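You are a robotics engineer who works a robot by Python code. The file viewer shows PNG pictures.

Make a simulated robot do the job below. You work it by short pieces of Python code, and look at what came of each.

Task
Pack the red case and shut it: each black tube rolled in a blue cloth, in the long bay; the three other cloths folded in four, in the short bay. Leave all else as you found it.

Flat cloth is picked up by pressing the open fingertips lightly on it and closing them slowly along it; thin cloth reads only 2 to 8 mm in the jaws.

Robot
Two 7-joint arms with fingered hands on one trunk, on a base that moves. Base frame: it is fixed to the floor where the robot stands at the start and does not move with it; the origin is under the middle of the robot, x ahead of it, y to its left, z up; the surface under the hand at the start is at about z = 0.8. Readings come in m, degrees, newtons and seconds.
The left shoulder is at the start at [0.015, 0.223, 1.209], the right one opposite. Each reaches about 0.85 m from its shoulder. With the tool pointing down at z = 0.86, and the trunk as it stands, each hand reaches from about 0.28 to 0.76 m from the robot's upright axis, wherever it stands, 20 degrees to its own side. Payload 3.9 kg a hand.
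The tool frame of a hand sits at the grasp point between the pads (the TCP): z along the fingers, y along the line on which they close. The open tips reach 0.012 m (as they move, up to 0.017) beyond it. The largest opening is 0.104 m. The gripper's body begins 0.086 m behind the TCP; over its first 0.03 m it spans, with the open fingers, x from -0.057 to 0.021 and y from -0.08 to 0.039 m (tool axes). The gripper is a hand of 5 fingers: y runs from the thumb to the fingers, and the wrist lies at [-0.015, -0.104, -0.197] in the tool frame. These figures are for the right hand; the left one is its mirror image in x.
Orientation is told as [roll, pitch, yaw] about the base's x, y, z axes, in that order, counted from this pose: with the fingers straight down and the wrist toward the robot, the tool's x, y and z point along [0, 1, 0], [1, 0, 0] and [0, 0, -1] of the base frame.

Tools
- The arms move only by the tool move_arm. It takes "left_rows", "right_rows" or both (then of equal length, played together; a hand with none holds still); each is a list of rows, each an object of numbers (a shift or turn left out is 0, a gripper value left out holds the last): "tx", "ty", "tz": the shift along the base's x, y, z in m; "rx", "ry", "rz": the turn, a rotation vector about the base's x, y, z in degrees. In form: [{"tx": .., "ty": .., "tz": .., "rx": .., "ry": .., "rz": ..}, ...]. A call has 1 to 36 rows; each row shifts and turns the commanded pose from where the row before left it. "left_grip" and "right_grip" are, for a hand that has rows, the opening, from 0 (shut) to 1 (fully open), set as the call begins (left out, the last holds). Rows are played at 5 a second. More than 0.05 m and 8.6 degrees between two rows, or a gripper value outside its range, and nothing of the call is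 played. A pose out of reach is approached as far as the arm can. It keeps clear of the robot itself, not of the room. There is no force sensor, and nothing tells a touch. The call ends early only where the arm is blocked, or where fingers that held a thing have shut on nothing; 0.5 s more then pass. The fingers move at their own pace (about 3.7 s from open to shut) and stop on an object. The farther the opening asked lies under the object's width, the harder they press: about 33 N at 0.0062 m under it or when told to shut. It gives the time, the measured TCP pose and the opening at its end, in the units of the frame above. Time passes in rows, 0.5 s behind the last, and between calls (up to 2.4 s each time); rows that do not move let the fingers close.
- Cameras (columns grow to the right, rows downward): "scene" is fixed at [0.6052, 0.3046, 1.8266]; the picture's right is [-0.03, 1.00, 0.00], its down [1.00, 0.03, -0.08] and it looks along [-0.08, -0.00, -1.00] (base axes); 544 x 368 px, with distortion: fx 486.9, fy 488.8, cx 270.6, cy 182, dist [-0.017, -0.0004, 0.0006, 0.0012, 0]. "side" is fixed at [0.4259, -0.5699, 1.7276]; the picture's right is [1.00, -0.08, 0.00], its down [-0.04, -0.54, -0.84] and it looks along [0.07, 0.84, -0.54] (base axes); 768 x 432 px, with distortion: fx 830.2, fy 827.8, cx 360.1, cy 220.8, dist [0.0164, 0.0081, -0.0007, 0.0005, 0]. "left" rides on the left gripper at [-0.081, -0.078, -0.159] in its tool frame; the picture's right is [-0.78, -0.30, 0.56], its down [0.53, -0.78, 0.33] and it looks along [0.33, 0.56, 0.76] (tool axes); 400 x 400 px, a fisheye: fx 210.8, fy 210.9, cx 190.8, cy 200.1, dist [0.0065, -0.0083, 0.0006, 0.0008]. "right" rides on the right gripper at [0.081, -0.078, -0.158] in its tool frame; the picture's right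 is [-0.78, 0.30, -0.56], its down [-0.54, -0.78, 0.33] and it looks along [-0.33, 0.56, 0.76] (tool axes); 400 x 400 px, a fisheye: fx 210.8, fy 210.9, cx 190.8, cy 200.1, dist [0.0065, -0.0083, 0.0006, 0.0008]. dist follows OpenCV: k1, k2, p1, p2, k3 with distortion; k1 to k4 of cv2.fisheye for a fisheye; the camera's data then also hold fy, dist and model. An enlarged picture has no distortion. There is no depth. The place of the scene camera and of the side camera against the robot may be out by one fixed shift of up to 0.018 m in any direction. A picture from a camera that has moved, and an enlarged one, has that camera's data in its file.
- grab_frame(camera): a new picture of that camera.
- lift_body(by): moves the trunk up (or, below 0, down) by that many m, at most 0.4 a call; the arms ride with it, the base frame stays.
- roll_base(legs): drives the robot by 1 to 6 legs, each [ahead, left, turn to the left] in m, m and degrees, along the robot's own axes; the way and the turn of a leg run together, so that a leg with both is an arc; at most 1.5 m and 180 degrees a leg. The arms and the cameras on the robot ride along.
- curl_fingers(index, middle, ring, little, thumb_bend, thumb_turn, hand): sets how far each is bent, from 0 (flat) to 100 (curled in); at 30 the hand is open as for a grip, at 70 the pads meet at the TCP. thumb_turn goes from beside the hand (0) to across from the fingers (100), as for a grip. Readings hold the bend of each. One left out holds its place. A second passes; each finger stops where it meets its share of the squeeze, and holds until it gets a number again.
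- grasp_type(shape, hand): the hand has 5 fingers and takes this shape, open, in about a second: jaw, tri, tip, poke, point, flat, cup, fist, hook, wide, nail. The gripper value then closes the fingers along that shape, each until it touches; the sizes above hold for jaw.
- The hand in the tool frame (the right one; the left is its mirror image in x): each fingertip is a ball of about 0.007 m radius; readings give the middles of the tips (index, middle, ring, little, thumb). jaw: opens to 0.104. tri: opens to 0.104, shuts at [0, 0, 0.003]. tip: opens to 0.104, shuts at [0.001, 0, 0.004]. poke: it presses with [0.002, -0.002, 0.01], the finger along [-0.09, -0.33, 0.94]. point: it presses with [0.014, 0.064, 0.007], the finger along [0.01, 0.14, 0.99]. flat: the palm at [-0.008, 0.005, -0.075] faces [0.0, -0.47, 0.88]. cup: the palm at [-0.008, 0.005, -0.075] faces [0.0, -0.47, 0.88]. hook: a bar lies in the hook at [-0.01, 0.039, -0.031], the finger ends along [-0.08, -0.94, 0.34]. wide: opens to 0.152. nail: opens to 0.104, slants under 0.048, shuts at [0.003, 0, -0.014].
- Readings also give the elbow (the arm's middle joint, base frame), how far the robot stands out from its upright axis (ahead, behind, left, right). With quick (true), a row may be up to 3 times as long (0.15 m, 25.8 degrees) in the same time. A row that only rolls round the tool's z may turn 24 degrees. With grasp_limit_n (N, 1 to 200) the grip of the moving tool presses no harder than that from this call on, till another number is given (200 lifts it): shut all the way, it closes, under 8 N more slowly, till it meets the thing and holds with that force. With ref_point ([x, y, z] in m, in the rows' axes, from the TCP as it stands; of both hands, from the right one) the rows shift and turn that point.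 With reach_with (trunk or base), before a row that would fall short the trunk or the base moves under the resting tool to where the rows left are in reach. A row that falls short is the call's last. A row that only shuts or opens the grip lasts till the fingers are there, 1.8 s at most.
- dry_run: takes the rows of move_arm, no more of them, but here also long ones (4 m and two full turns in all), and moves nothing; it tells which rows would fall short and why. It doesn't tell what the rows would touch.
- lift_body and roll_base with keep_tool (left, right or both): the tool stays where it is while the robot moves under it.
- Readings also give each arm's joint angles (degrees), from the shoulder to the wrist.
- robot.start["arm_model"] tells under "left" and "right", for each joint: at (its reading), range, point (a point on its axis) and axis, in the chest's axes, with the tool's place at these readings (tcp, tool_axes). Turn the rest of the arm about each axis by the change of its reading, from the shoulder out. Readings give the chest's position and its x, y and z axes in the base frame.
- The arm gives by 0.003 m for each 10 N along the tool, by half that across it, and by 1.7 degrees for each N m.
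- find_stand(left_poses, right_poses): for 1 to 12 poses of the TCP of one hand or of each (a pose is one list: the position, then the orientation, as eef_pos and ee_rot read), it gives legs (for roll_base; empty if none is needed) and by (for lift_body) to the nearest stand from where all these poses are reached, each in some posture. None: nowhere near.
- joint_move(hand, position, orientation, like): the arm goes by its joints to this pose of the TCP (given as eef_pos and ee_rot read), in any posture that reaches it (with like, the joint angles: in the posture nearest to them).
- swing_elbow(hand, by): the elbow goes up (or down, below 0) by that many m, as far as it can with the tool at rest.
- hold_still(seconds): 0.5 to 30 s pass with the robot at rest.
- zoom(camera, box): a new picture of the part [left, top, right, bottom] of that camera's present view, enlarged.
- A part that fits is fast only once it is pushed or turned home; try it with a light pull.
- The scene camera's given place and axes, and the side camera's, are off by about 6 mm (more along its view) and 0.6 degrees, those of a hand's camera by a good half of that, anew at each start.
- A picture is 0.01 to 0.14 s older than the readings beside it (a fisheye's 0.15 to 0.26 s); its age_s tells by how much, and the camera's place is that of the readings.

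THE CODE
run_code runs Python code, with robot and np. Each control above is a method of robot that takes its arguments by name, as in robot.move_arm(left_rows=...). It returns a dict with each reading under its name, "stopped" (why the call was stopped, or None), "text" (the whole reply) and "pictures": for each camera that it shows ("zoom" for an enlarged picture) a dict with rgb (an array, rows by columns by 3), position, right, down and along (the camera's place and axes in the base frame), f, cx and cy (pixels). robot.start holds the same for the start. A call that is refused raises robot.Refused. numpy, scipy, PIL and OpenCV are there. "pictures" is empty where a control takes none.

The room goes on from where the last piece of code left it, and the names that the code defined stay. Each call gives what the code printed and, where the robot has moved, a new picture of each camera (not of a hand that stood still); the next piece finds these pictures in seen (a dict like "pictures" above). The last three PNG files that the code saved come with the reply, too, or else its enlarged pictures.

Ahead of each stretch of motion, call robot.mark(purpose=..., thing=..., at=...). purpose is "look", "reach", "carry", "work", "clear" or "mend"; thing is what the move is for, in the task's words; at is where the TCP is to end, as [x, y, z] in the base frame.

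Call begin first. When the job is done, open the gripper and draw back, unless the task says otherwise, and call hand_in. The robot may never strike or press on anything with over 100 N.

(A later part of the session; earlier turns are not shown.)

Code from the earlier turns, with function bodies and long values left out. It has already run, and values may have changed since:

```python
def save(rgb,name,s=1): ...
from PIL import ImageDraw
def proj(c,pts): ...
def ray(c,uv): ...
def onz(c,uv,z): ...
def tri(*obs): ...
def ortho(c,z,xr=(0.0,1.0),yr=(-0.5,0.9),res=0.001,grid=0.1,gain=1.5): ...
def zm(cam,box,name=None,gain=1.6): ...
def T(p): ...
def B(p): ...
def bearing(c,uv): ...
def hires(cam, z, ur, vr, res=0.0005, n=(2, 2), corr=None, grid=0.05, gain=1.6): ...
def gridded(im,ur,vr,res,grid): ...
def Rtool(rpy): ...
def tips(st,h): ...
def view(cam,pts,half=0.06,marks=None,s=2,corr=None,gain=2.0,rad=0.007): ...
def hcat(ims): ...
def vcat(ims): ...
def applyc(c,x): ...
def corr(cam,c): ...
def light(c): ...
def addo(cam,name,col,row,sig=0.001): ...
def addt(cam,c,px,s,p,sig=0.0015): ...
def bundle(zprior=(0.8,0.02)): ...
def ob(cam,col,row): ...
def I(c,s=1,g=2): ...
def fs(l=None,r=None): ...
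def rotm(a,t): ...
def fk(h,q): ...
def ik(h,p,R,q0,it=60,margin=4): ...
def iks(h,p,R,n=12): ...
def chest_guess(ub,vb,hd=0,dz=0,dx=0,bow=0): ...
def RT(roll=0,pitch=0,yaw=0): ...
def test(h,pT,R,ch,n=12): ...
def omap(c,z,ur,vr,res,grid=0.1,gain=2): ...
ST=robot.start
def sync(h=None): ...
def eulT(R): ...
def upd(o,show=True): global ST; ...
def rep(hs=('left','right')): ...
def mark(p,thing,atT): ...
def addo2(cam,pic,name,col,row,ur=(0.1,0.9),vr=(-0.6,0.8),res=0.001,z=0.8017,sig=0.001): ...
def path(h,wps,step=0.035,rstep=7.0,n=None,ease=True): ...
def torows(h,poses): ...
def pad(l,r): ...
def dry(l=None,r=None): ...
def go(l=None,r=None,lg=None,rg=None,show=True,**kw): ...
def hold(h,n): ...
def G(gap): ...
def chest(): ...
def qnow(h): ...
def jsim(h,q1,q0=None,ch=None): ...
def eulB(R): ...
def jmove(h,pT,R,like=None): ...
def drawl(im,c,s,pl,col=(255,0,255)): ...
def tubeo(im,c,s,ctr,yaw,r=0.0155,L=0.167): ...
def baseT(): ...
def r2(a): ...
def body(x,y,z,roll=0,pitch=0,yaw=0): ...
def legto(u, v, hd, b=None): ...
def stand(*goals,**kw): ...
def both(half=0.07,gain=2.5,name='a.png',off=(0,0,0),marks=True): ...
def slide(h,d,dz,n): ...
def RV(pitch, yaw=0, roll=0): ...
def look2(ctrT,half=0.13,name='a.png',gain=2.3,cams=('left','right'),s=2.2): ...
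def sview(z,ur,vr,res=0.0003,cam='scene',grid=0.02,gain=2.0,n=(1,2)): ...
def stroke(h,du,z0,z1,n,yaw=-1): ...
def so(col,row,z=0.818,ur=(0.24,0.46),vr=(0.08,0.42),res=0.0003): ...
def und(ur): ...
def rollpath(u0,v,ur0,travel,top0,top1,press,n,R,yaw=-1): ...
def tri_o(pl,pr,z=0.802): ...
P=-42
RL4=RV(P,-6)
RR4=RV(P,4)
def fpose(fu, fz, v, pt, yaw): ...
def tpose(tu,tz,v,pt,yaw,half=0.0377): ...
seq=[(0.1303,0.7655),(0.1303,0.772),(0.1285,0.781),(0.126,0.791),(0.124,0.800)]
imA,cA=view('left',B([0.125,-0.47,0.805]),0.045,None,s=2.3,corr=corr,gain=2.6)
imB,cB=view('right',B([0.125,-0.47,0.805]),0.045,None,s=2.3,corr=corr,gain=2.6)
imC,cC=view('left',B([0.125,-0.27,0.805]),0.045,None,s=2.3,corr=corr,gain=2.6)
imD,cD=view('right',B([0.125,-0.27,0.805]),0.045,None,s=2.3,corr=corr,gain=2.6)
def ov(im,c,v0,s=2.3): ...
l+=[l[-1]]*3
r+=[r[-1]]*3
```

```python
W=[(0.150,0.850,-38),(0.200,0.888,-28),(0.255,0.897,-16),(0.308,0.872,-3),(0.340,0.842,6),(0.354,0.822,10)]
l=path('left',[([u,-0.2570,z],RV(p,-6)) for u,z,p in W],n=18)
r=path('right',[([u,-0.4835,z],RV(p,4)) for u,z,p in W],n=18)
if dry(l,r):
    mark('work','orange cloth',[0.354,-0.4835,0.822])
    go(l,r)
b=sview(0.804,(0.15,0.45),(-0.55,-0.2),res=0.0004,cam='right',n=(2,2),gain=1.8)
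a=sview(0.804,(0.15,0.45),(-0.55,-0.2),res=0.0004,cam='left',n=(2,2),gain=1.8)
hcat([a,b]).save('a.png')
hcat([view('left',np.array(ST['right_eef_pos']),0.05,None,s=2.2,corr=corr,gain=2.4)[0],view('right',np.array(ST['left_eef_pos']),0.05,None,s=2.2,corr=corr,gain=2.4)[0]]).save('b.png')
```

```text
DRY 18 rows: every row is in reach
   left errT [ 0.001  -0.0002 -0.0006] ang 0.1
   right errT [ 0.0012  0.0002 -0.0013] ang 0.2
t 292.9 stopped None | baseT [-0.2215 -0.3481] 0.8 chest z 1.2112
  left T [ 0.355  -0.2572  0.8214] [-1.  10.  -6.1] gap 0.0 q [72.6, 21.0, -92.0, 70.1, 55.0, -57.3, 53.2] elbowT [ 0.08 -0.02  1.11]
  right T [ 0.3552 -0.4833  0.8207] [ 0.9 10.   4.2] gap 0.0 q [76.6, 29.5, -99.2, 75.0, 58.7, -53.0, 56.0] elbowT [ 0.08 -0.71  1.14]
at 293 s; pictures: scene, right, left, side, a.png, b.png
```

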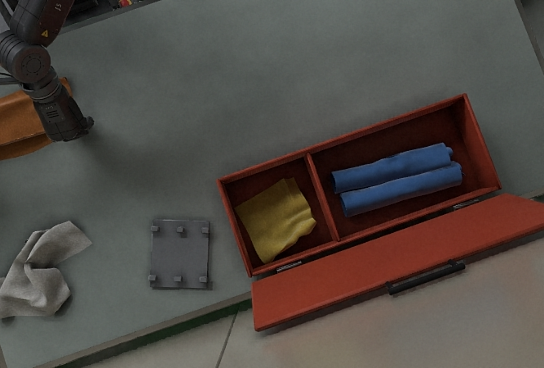

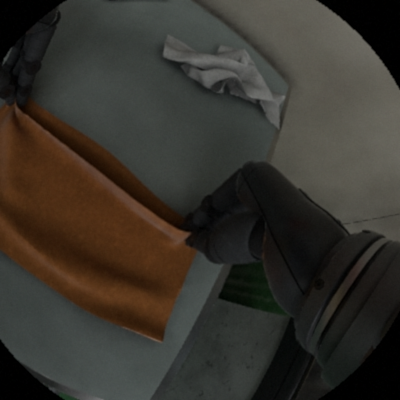

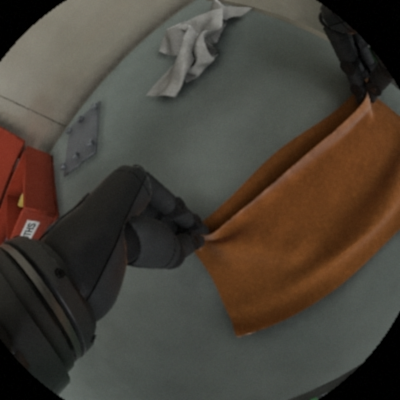

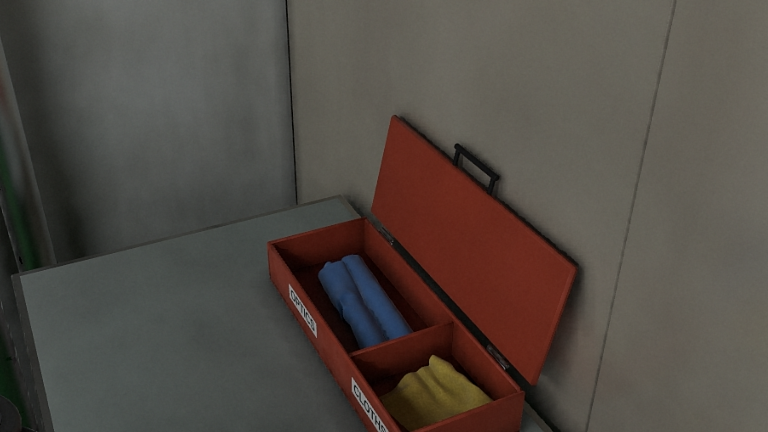

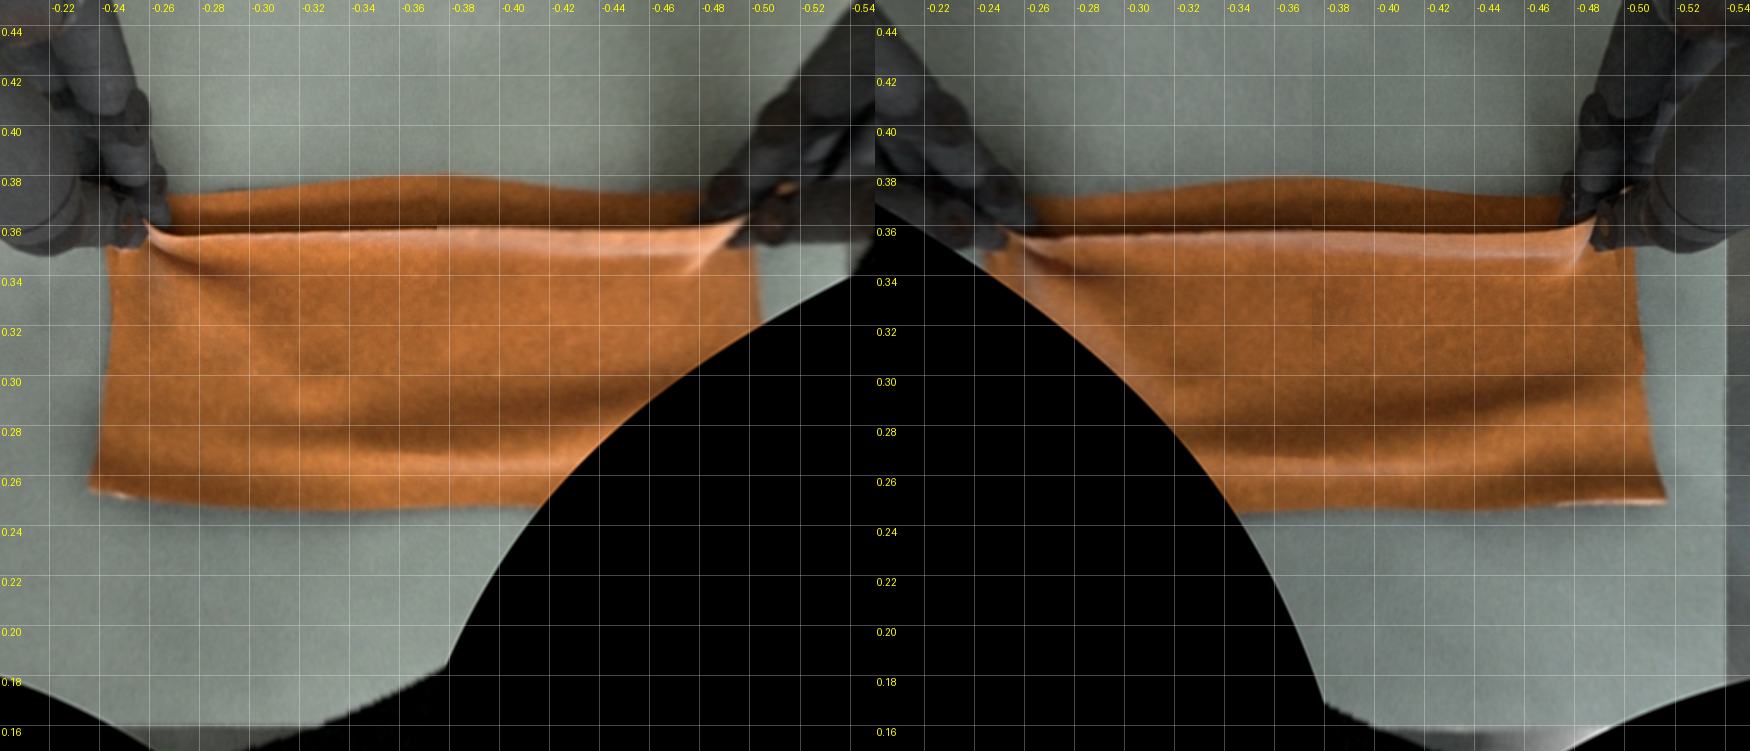

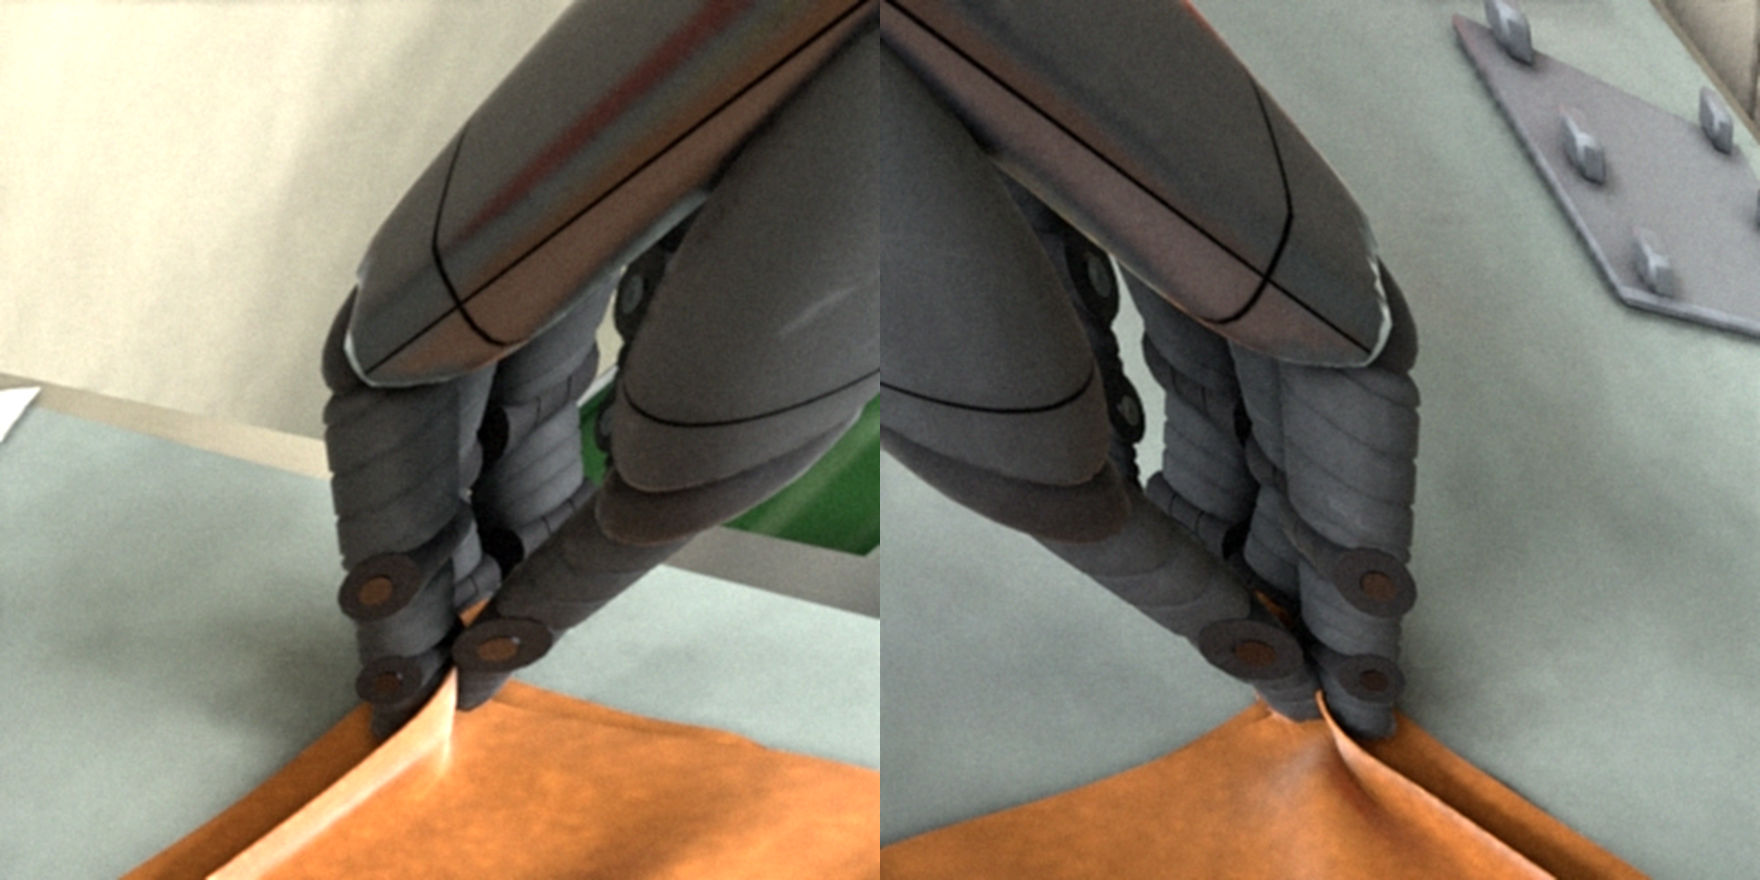

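```python
l=path('left',[([0.359,-0.2570,0.8215],RV(11,-6))],n=1);r=path('right',[([0.358,-0.4835,0.8215],RV(11,4))],n=1)
mark('work','orange cloth',[0.358,-0.4835,0.8215]);go(l,r,show=False)
l=hold('left',4)+path('left',[([0.364,-0.257,0.835],RV(10,-6)),([0.362,-0.245,0.875],RV(5,-6)),([0.33,-0.17,0.93],RV(-4,-4)),([0.30,-0.12,0.94],RV(-6,-2))],n=16)
r=hold('right',4)+path('right',[([0.363,-0.4835,0.835],RV(10,4)),([0.358,-0.478,0.872],RV(6,14)),([0.335,-0.43,0.885],RV(2,50)),([0.311,-0.375,0.868],RV(0,89))],n=16)
if dry(l,r):
    mark('clear','orange cloth',[0.311,-0.375,0.868])
    go(l,r,lg=G(0.03),rg=G(0.054))
b=sview(0.804,(0.19,0.43),(-0.55,-0.2),res=0.0004,cam='right',n=(2,2),gain=1.8)
a=sview(0.804,(0.19,0.43),(-0.55,-0.2),res=0.0004,cam='left',n=(2,2),gain=1.8)
hcat([a,b]).save('a.png')
view('left',B([0.31,-0.37,0.81]),0.12,None,s=2.2,corr=corr,gain=2.2)[0].save('b.png')
```

```text
DRY 20 rows: every row is in reach
   left errT [0.0007 0.0003 0.0005] ang 0.4
   right errT [-0.0001 -0.0002 -0.0006] ang 0.3
t 300.2 stopped None | baseT [-0.2215 -0.3481] 0.8 chest z 1.2107
  left T [ 0.3007 -0.1197  0.9405] [ 0.2 -5.7 -2.2] gap 0.0303 q [79.1, 53.9, -90.2, 109.6, 41.3, -60.7, 65.8] elbowT [-0.01  0.13  1.17]
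  right T [ 0.3109 -0.3752  0.8674] [ 0.2  0.1 88.8] gap 0.0541 q [73.3, 22.8, -85.5, 65.1, 106.7, -57.2, -56.5] elbowT [ 0.09 -0.67  1.12]
at 300 s; pictures: scene, right, left, side, a.png, b.png
```

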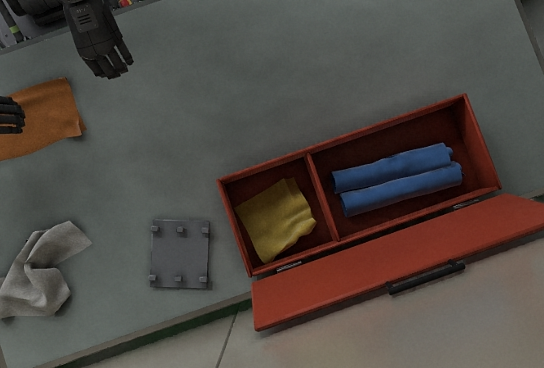

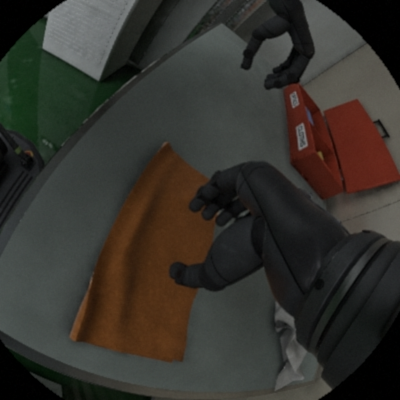

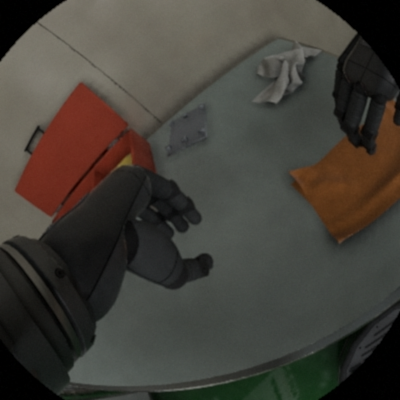

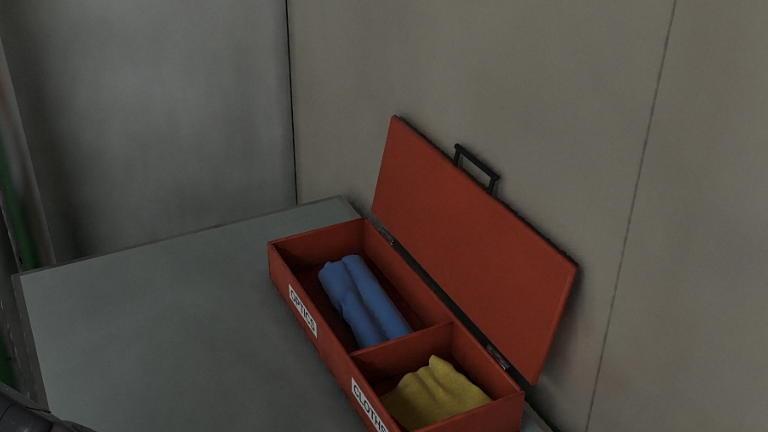

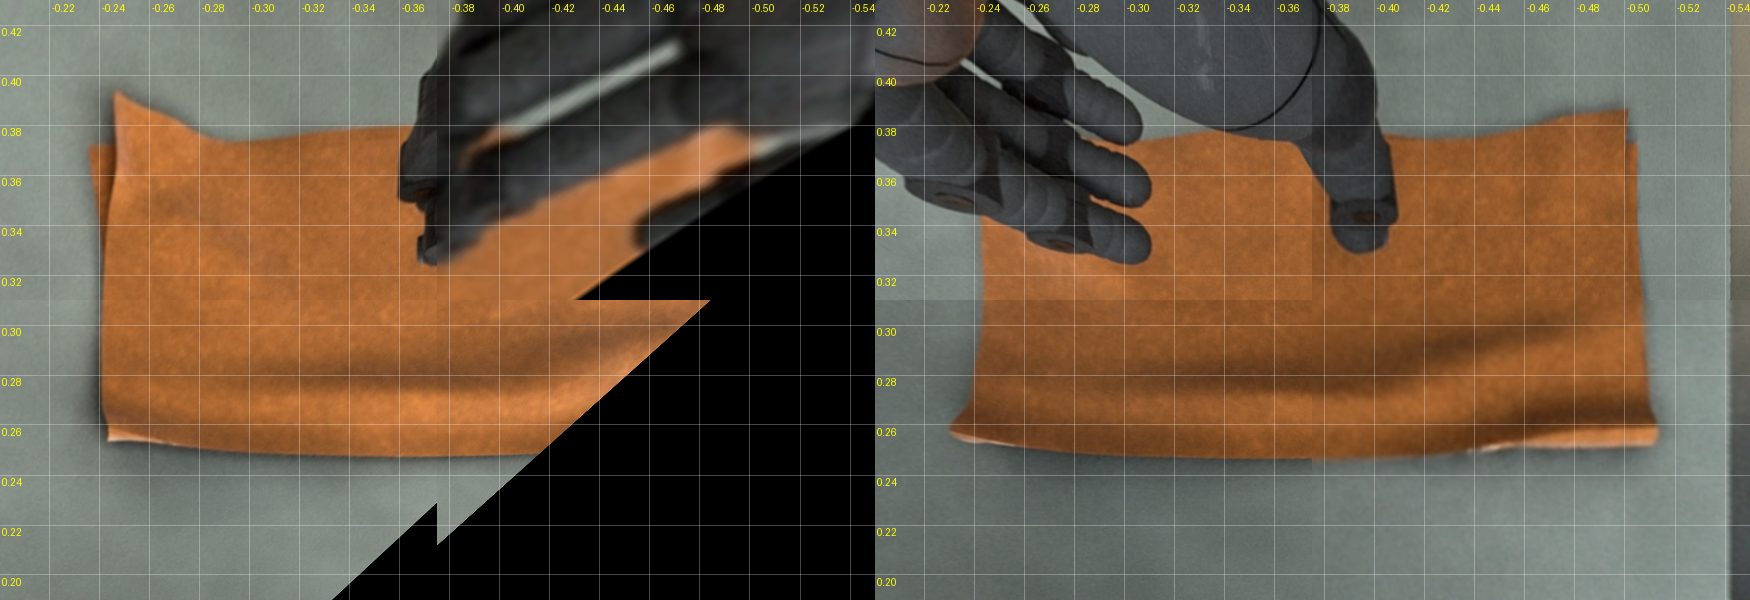

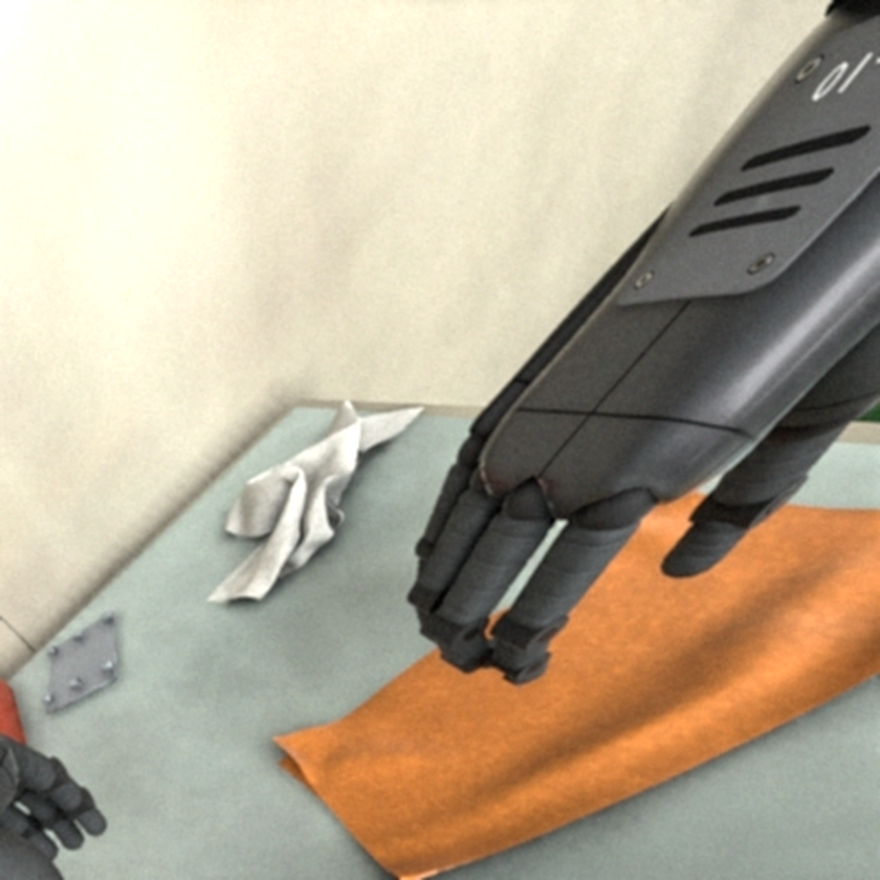

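```python
R89=RT(0,-0.5,89) if False else RV(0,89)
r=path('right',[([0.310,-0.373,0.83],R89),([0.310,-0.373,0.8145],R89)],n=4)+[(B([0.310,-0.373,0.8116]),R89)]*2
if dry(None,r):
    mark('reach','orange cloth',[0.310,-0.373,0.8116])
    go(None,r)
    print(np.array(ST['right_fingertips']))
    go(None,hold('right',1),rg=0)
print(np.array(ST['right_fingertips']))
hcat([view('left',B([0.31,-0.37,0.81]),0.09,None,s=2.2,corr=corr,gain=2.2)[0],view('right',B([0.30,-0.37,0.81]),0.07,None,s=2.2,corr=corr,gain=2.2)[0]]).save('b.png')
b=sview(0.804,(0.19,0.43),(-0.55,-0.2),res=0.0004,cam='right',n=(2,2),gain=1.8)
a=sview(0.804,(0.19,0.43),(-0.55,-0.2),res=0.0004,cam='left',n=(2,2),gain=1.8)
hcat([a,b]).save('a.png')
```

```text
DRY 6 rows: every row is in reach
   right errT [0.0004 0.0001 0.001 ] ang 0.2
t 301.7 stopped None | baseT [-0.2215 -0.3481] 0.8 chest z 1.2109
  right T [ 0.3104 -0.3729  0.8126] [ 0.1 -0.  88.8] gap 0.0541 q [68.6, 19.6, -86.4, 58.2, 107.6, -53.9, -62.9] elbowT [ 0.09 -0.65  1.09]
[[ 0.0066  0.0344  0.0046]
 [-0.0117  0.0339  0.0037]
 [-0.0284  0.0344  0.0002]
 [-0.0441  0.0365 -0.0124]
 [-0.0001 -0.035   0.0028]]
   right errT [0.0014 0.0001 0.0026] ang 0.3
t 305.1 stopped None | baseT [-0.2215 -0.3481] 0.8 chest z 1.2109
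  right T [ 0.3114 -0.3729  0.8142] [ 0.   0.  88.7] gap 0.0 q [68.7, 19.6, -86.4, 58.2, 107.5, -54.0, -62.8] elbowT [ 0.09 -0.65  1.09]
[[ 0.0074  0.0037  0.005 ]
 [-0.0086  0.0044  0.0042]
 [-0.028   0.0006  0.0002]
 [-0.0422  0.0012 -0.0115]
 [ 0.0011 -0.0051  0.0033]]
at 305 s; pictures: scene, right, side, b.png, a.png
```

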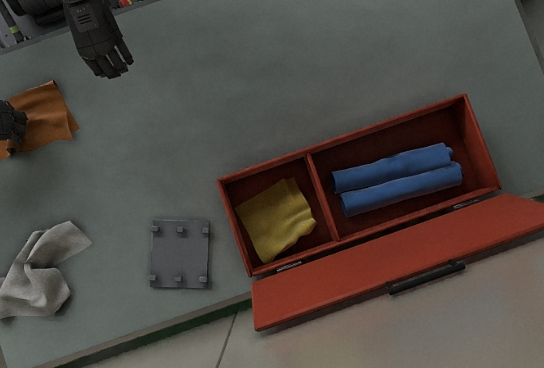

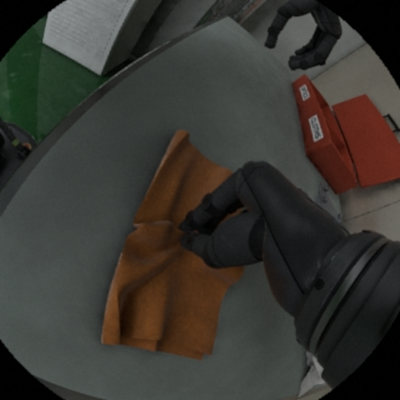

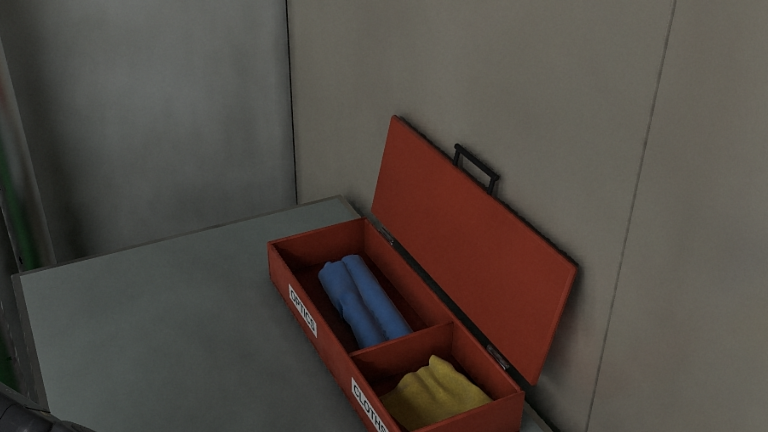

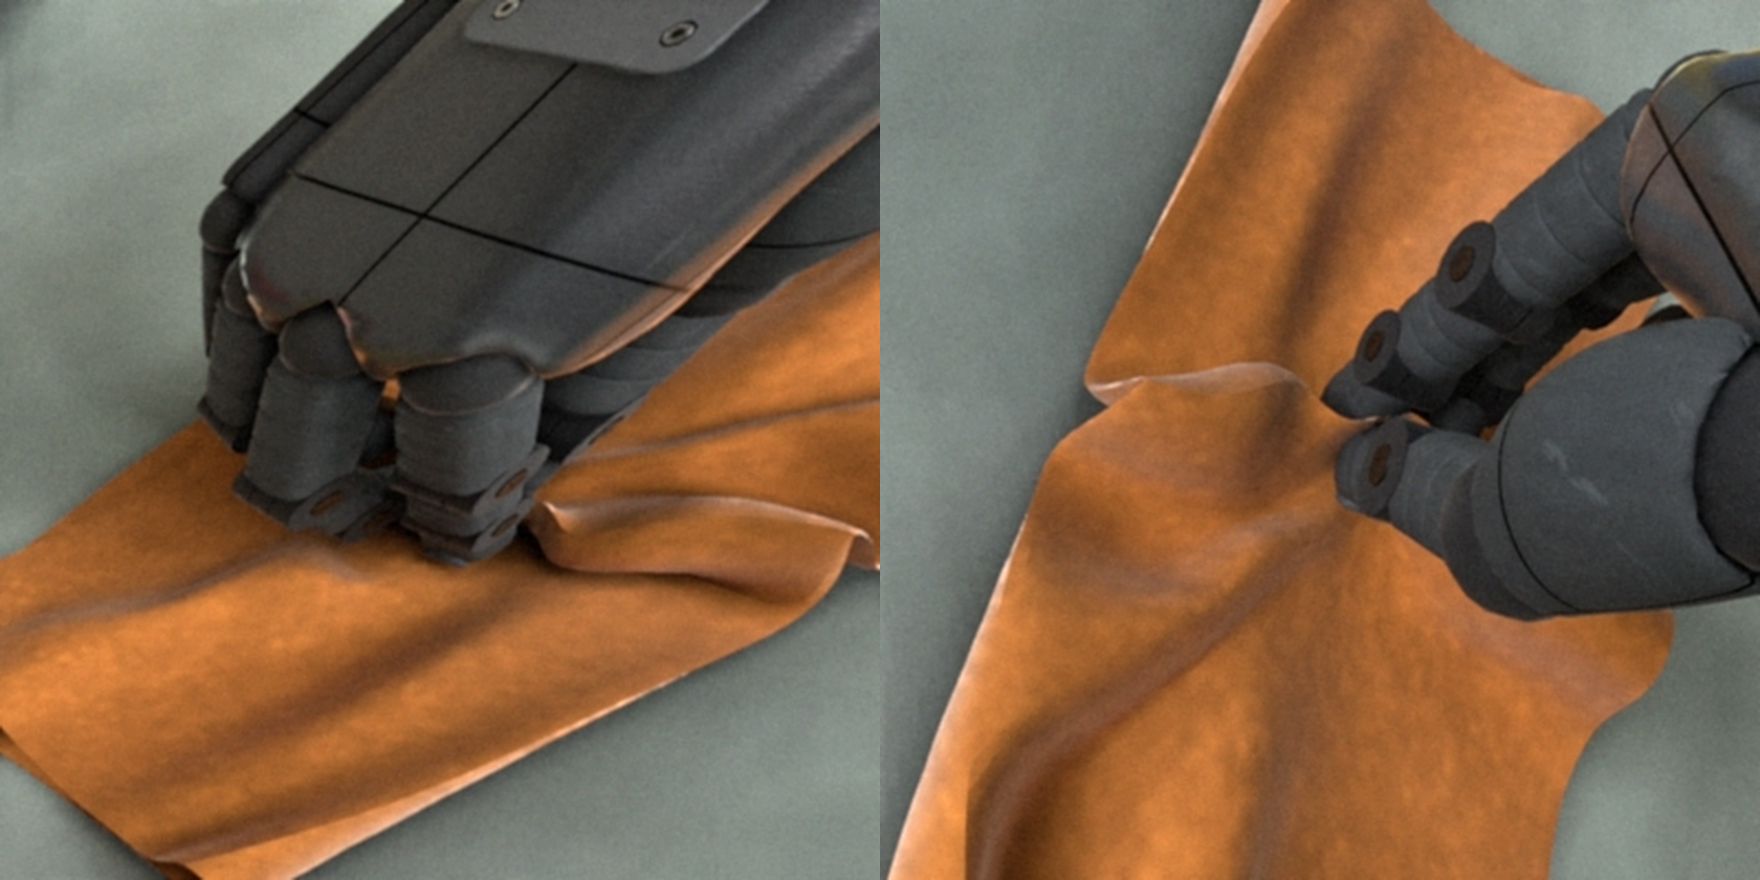

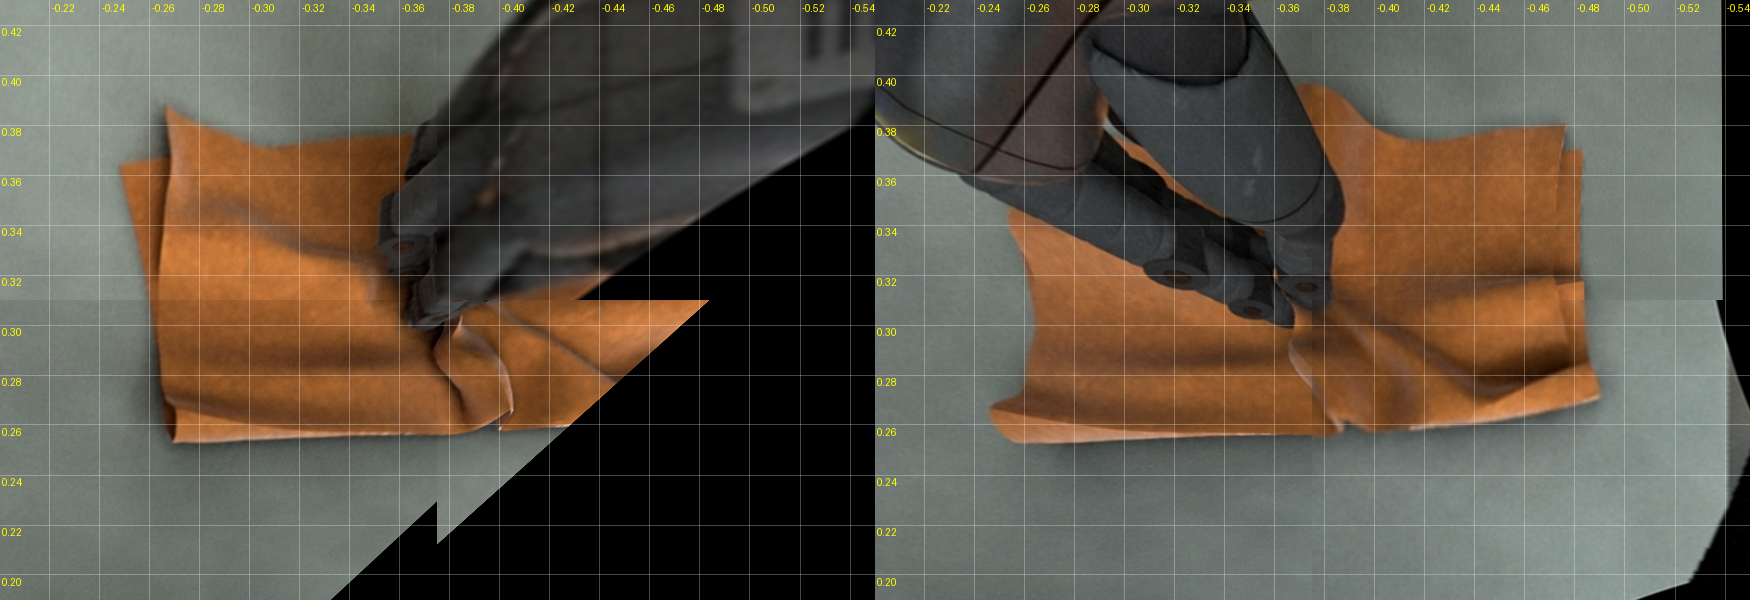

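```python
r=path('right',[([0.310,-0.373,0.872],R89)],n=5)
mark('work','orange cloth',[0.310,-0.373,0.872])
go(None,r)
print(np.array(ST['right_fingertips']))
hcat([view('left',B([0.31,-0.37,0.83]),0.10,None,s=2.2,corr=corr,gain=2.2)[0],view('right',B([0.30,-0.37,0.83]),0.10,None,s=2.2,corr=corr,gain=2.2)[0]]).save('b.png')
```

```text
right errT [ 0.0003 -0.0001 -0.0002] ang 0.3
t 306.8 stopped None | baseT [-0.2215 -0.3481] 0.8 chest z 1.2108
  right T [ 0.3103 -0.3731  0.8718] [ 0.2  0.1 88.8] gap 0.0 q [74.3, 22.9, -86.5, 65.6, 107.6, -56.8, -56.0] elbowT [ 0.09 -0.67  1.12]
[[ 0.0073  0.0057  0.0054]
 [-0.009   0.0042  0.0033]
 [-0.028   0.0006  0.0002]
 [-0.0422  0.0012 -0.0115]
 [ 0.0004 -0.0052  0.0033]]
at 307 s; pictures: scene, right, side, b.png
```

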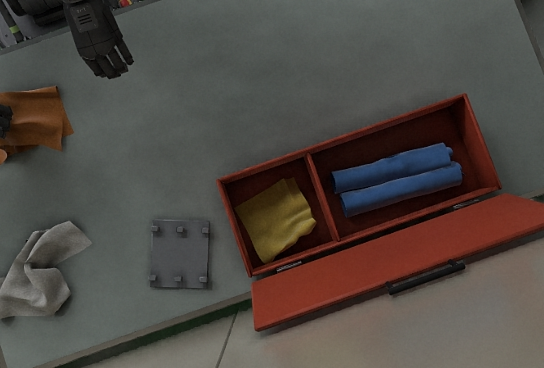

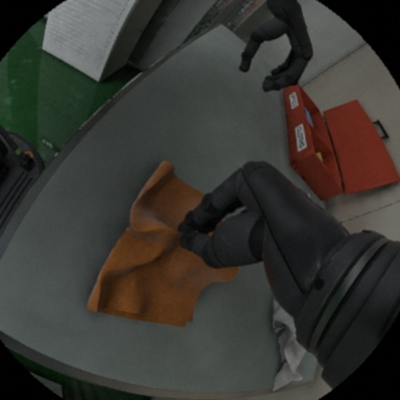

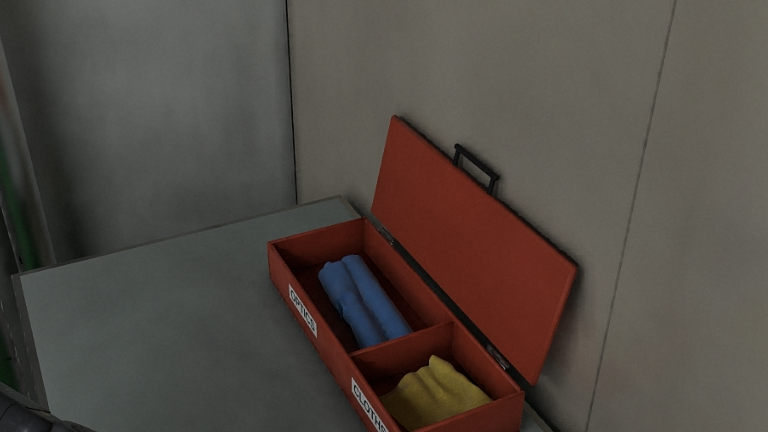

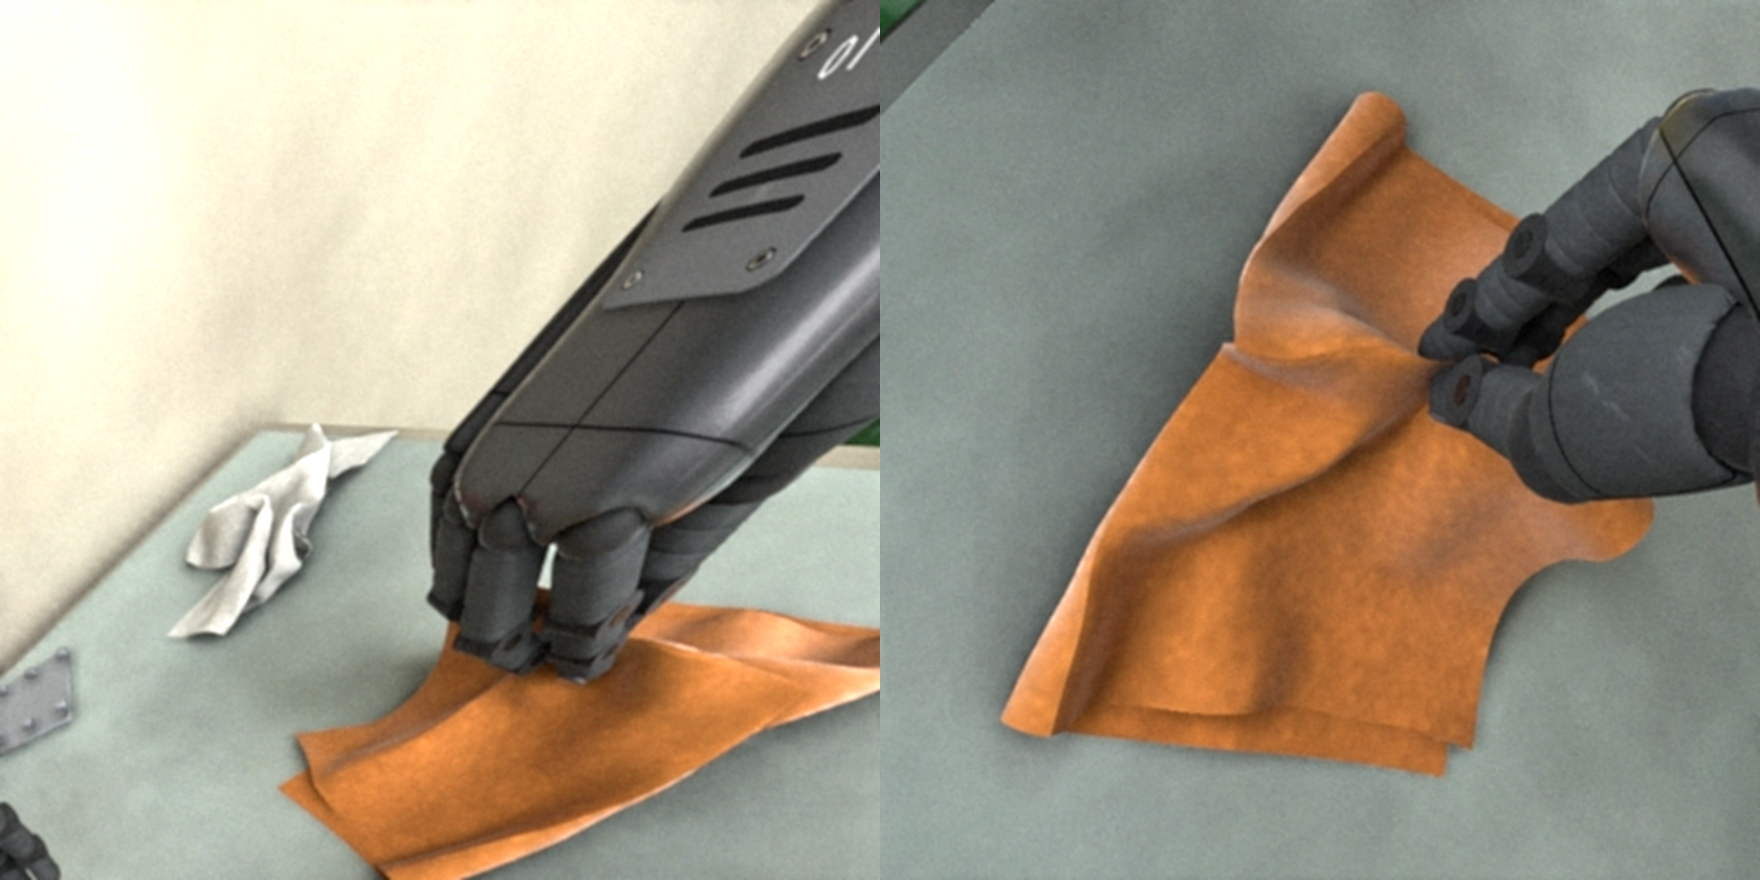

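```python
b=sview(0.803,(0.21,0.45),(-0.52,-0.22),res=0.0005,cam='right',n=(2,2),gain=1.8)
a=sview(0.803,(0.21,0.45),(-0.52,-0.22),res=0.0005,cam='left',n=(2,2),gain=1.8)
c=sview(0.803,(0.21,0.45),(-0.52,-0.22),res=0.0005,cam='scene',n=(1,1),gain=1.8)
hcat([a,b,c]).save('a.png')
```

```text
at 307 s; pictures: a.png
```

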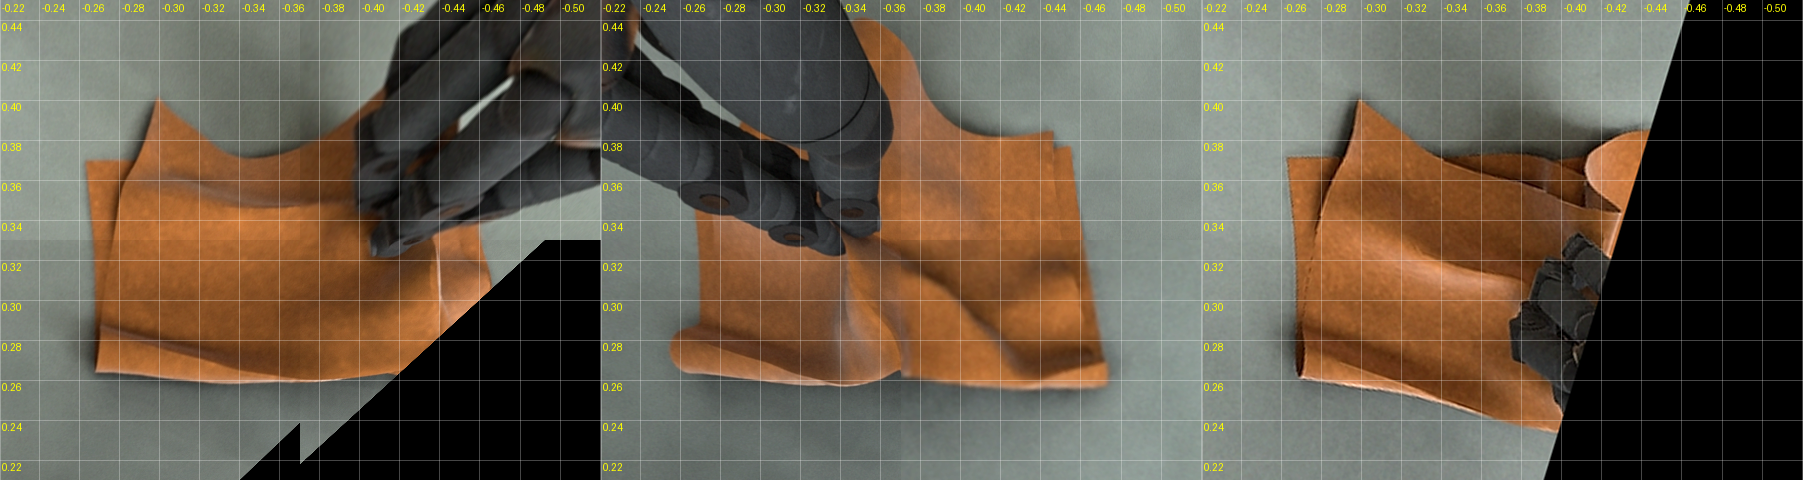

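```python
r=path('right',[([0.310,-0.365,0.912],R89)],n=4)
mark('work','orange cloth',[0.310,-0.365,0.912])
go(None,r)
print(np.array(ST['right_fingertips']))
hcat([view('left',B([0.31,-0.365,0.85]),0.10,None,s=2.0,corr=corr,gain=2.2)[0],view('right',B([0.30,-0.365,0.85]),0.10,None,s=2.0,corr=corr,gain=2.2)[0]]).save('b.png')
view('scene',B([0.33,-0.34,0.83]),0.10,None,s=1.6,corr=corr,gain=2.2)[0].save('a.png')
```

```text
right errT [ 0.     -0.0001 -0.0005] ang 0.3
t 308.3 stopped None | baseT [-0.2215 -0.3481] 0.8 chest z 1.2108
  right T [ 0.31   -0.3651  0.9115] [ 0.2  0.1 88.8] gap 0.0 q [77.6, 23.1, -85.3, 68.4, 107.1, -59.4, -51.7] elbowT [ 0.1  -0.67  1.14]
[[ 0.0073  0.0057  0.0054]
 [-0.009   0.0042  0.0033]
 [-0.028   0.0006  0.0002]
 [-0.0422  0.0012 -0.0115]
 [ 0.0004 -0.0052  0.0033]]
at 308 s; pictures: scene, right, side, b.png, a.png
```

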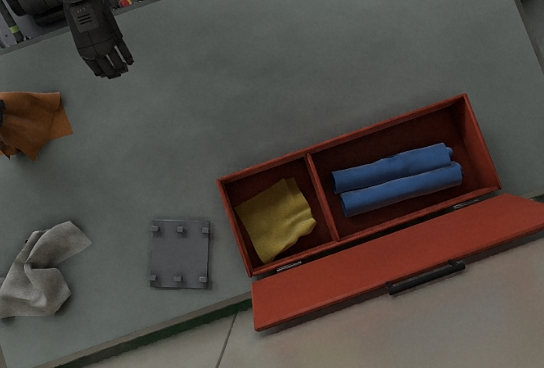

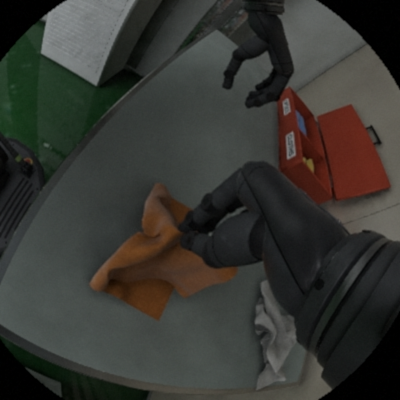

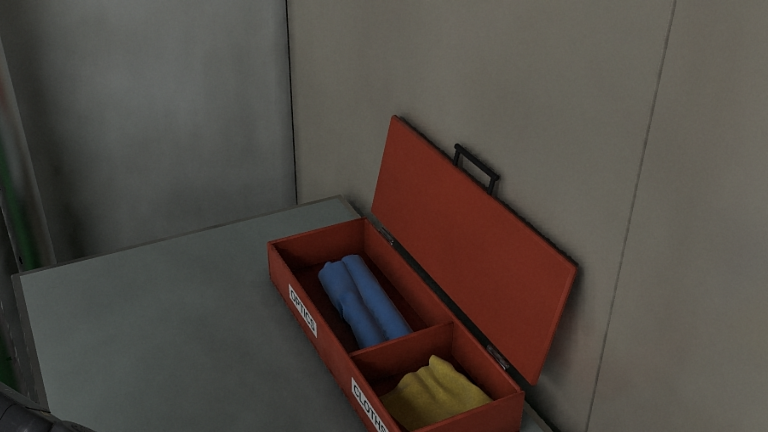

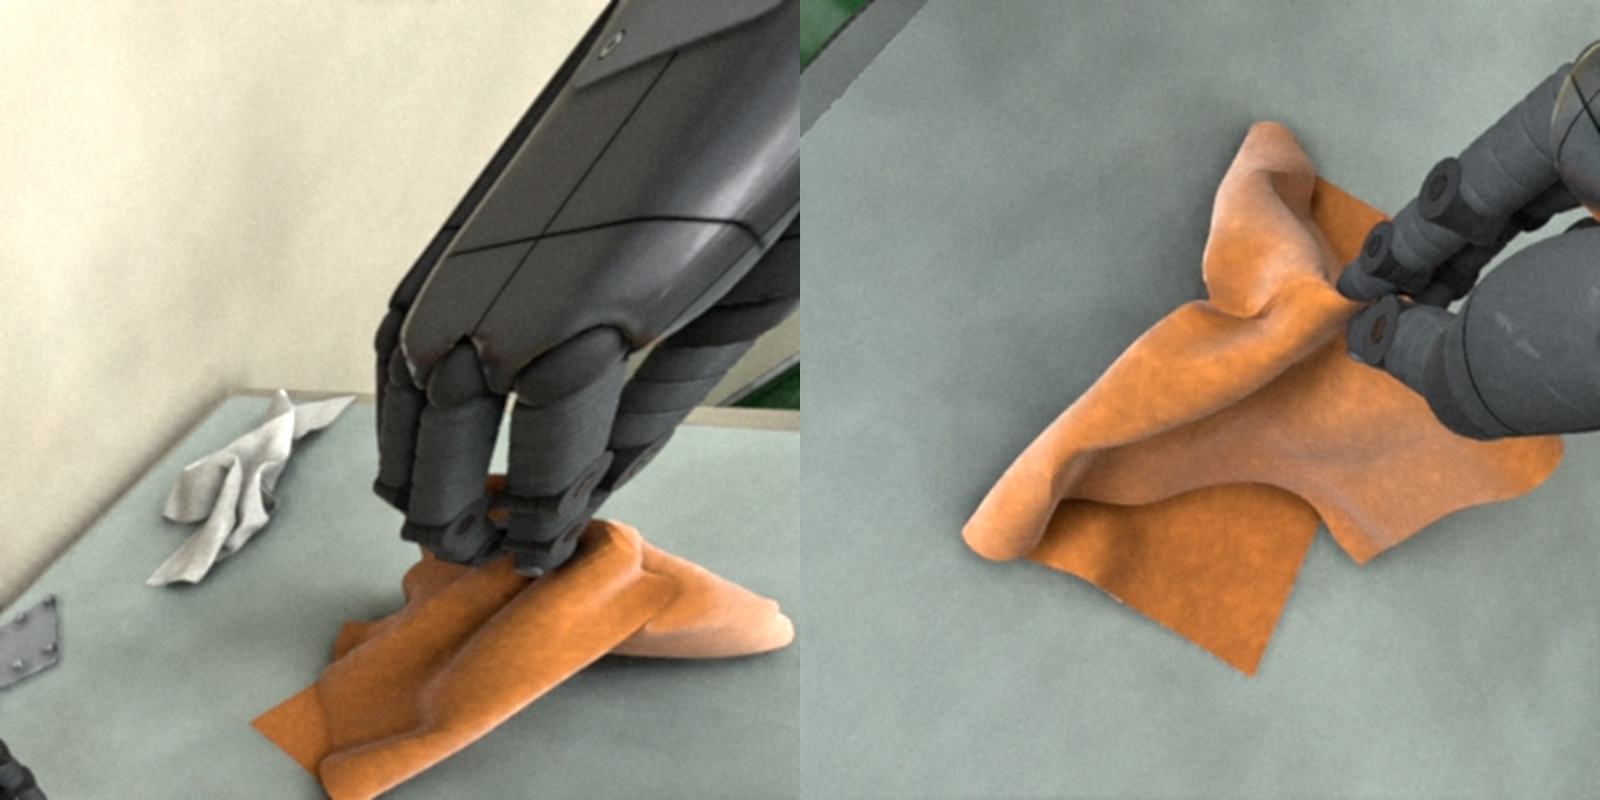

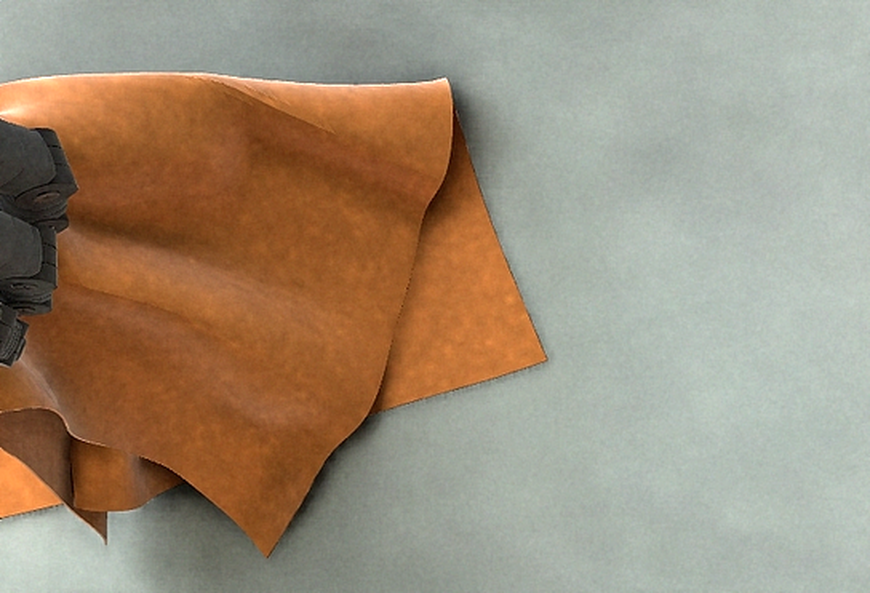

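```python
r=path('right',[([0.310,-0.368,0.860],R89)],n=6)
mark('mend','orange cloth',[0.310,-0.368,0.860])
go(None,r)
hcat([view('left',B([0.31,-0.365,0.83]),0.10,None,s=2.0,corr=corr,gain=2.2)[0],view('right',B([0.30,-0.365,0.83]),0.10,None,s=2.0,corr=corr,gain=2.2)[0]]).save('b.png')
view('scene',B([0.33,-0.34,0.83]),0.10,None,s=1.6,corr=corr,gain=2.2)[0].save('a.png')
b=sview(0.803,(0.21,0.45),(-0.52,-0.22),res=0.0005,cam='right',n=(2,2),gain=1.8)
a=sview(0.803,(0.21,0.45),(-0.52,-0.22),res=0.0005,cam='left',n=(2,2),gain=1.8)
c=sview(0.803,(0.21,0.45),(-0.52,-0.22),res=0.0005,cam='scene',n=(1,1),gain=1.8)
hcat([a,b,c]).save('c.png')
```

```text
right errT [ 0.0004 -0.0007 -0.001 ] ang 0.3
t 310.1 stopped None | baseT [-0.2215 -0.3481] 0.8 chest z 1.2108
  right T [ 0.3104 -0.3687  0.859 ] [ 0.2  0.1 88.8] gap 0.0 q [73.0, 21.7, -86.5, 63.9, 107.2, -56.1, -57.0] elbowT [ 0.09 -0.67  1.12]
at 310 s; pictures: scene, right, side, b.png, a.png, c.png
```

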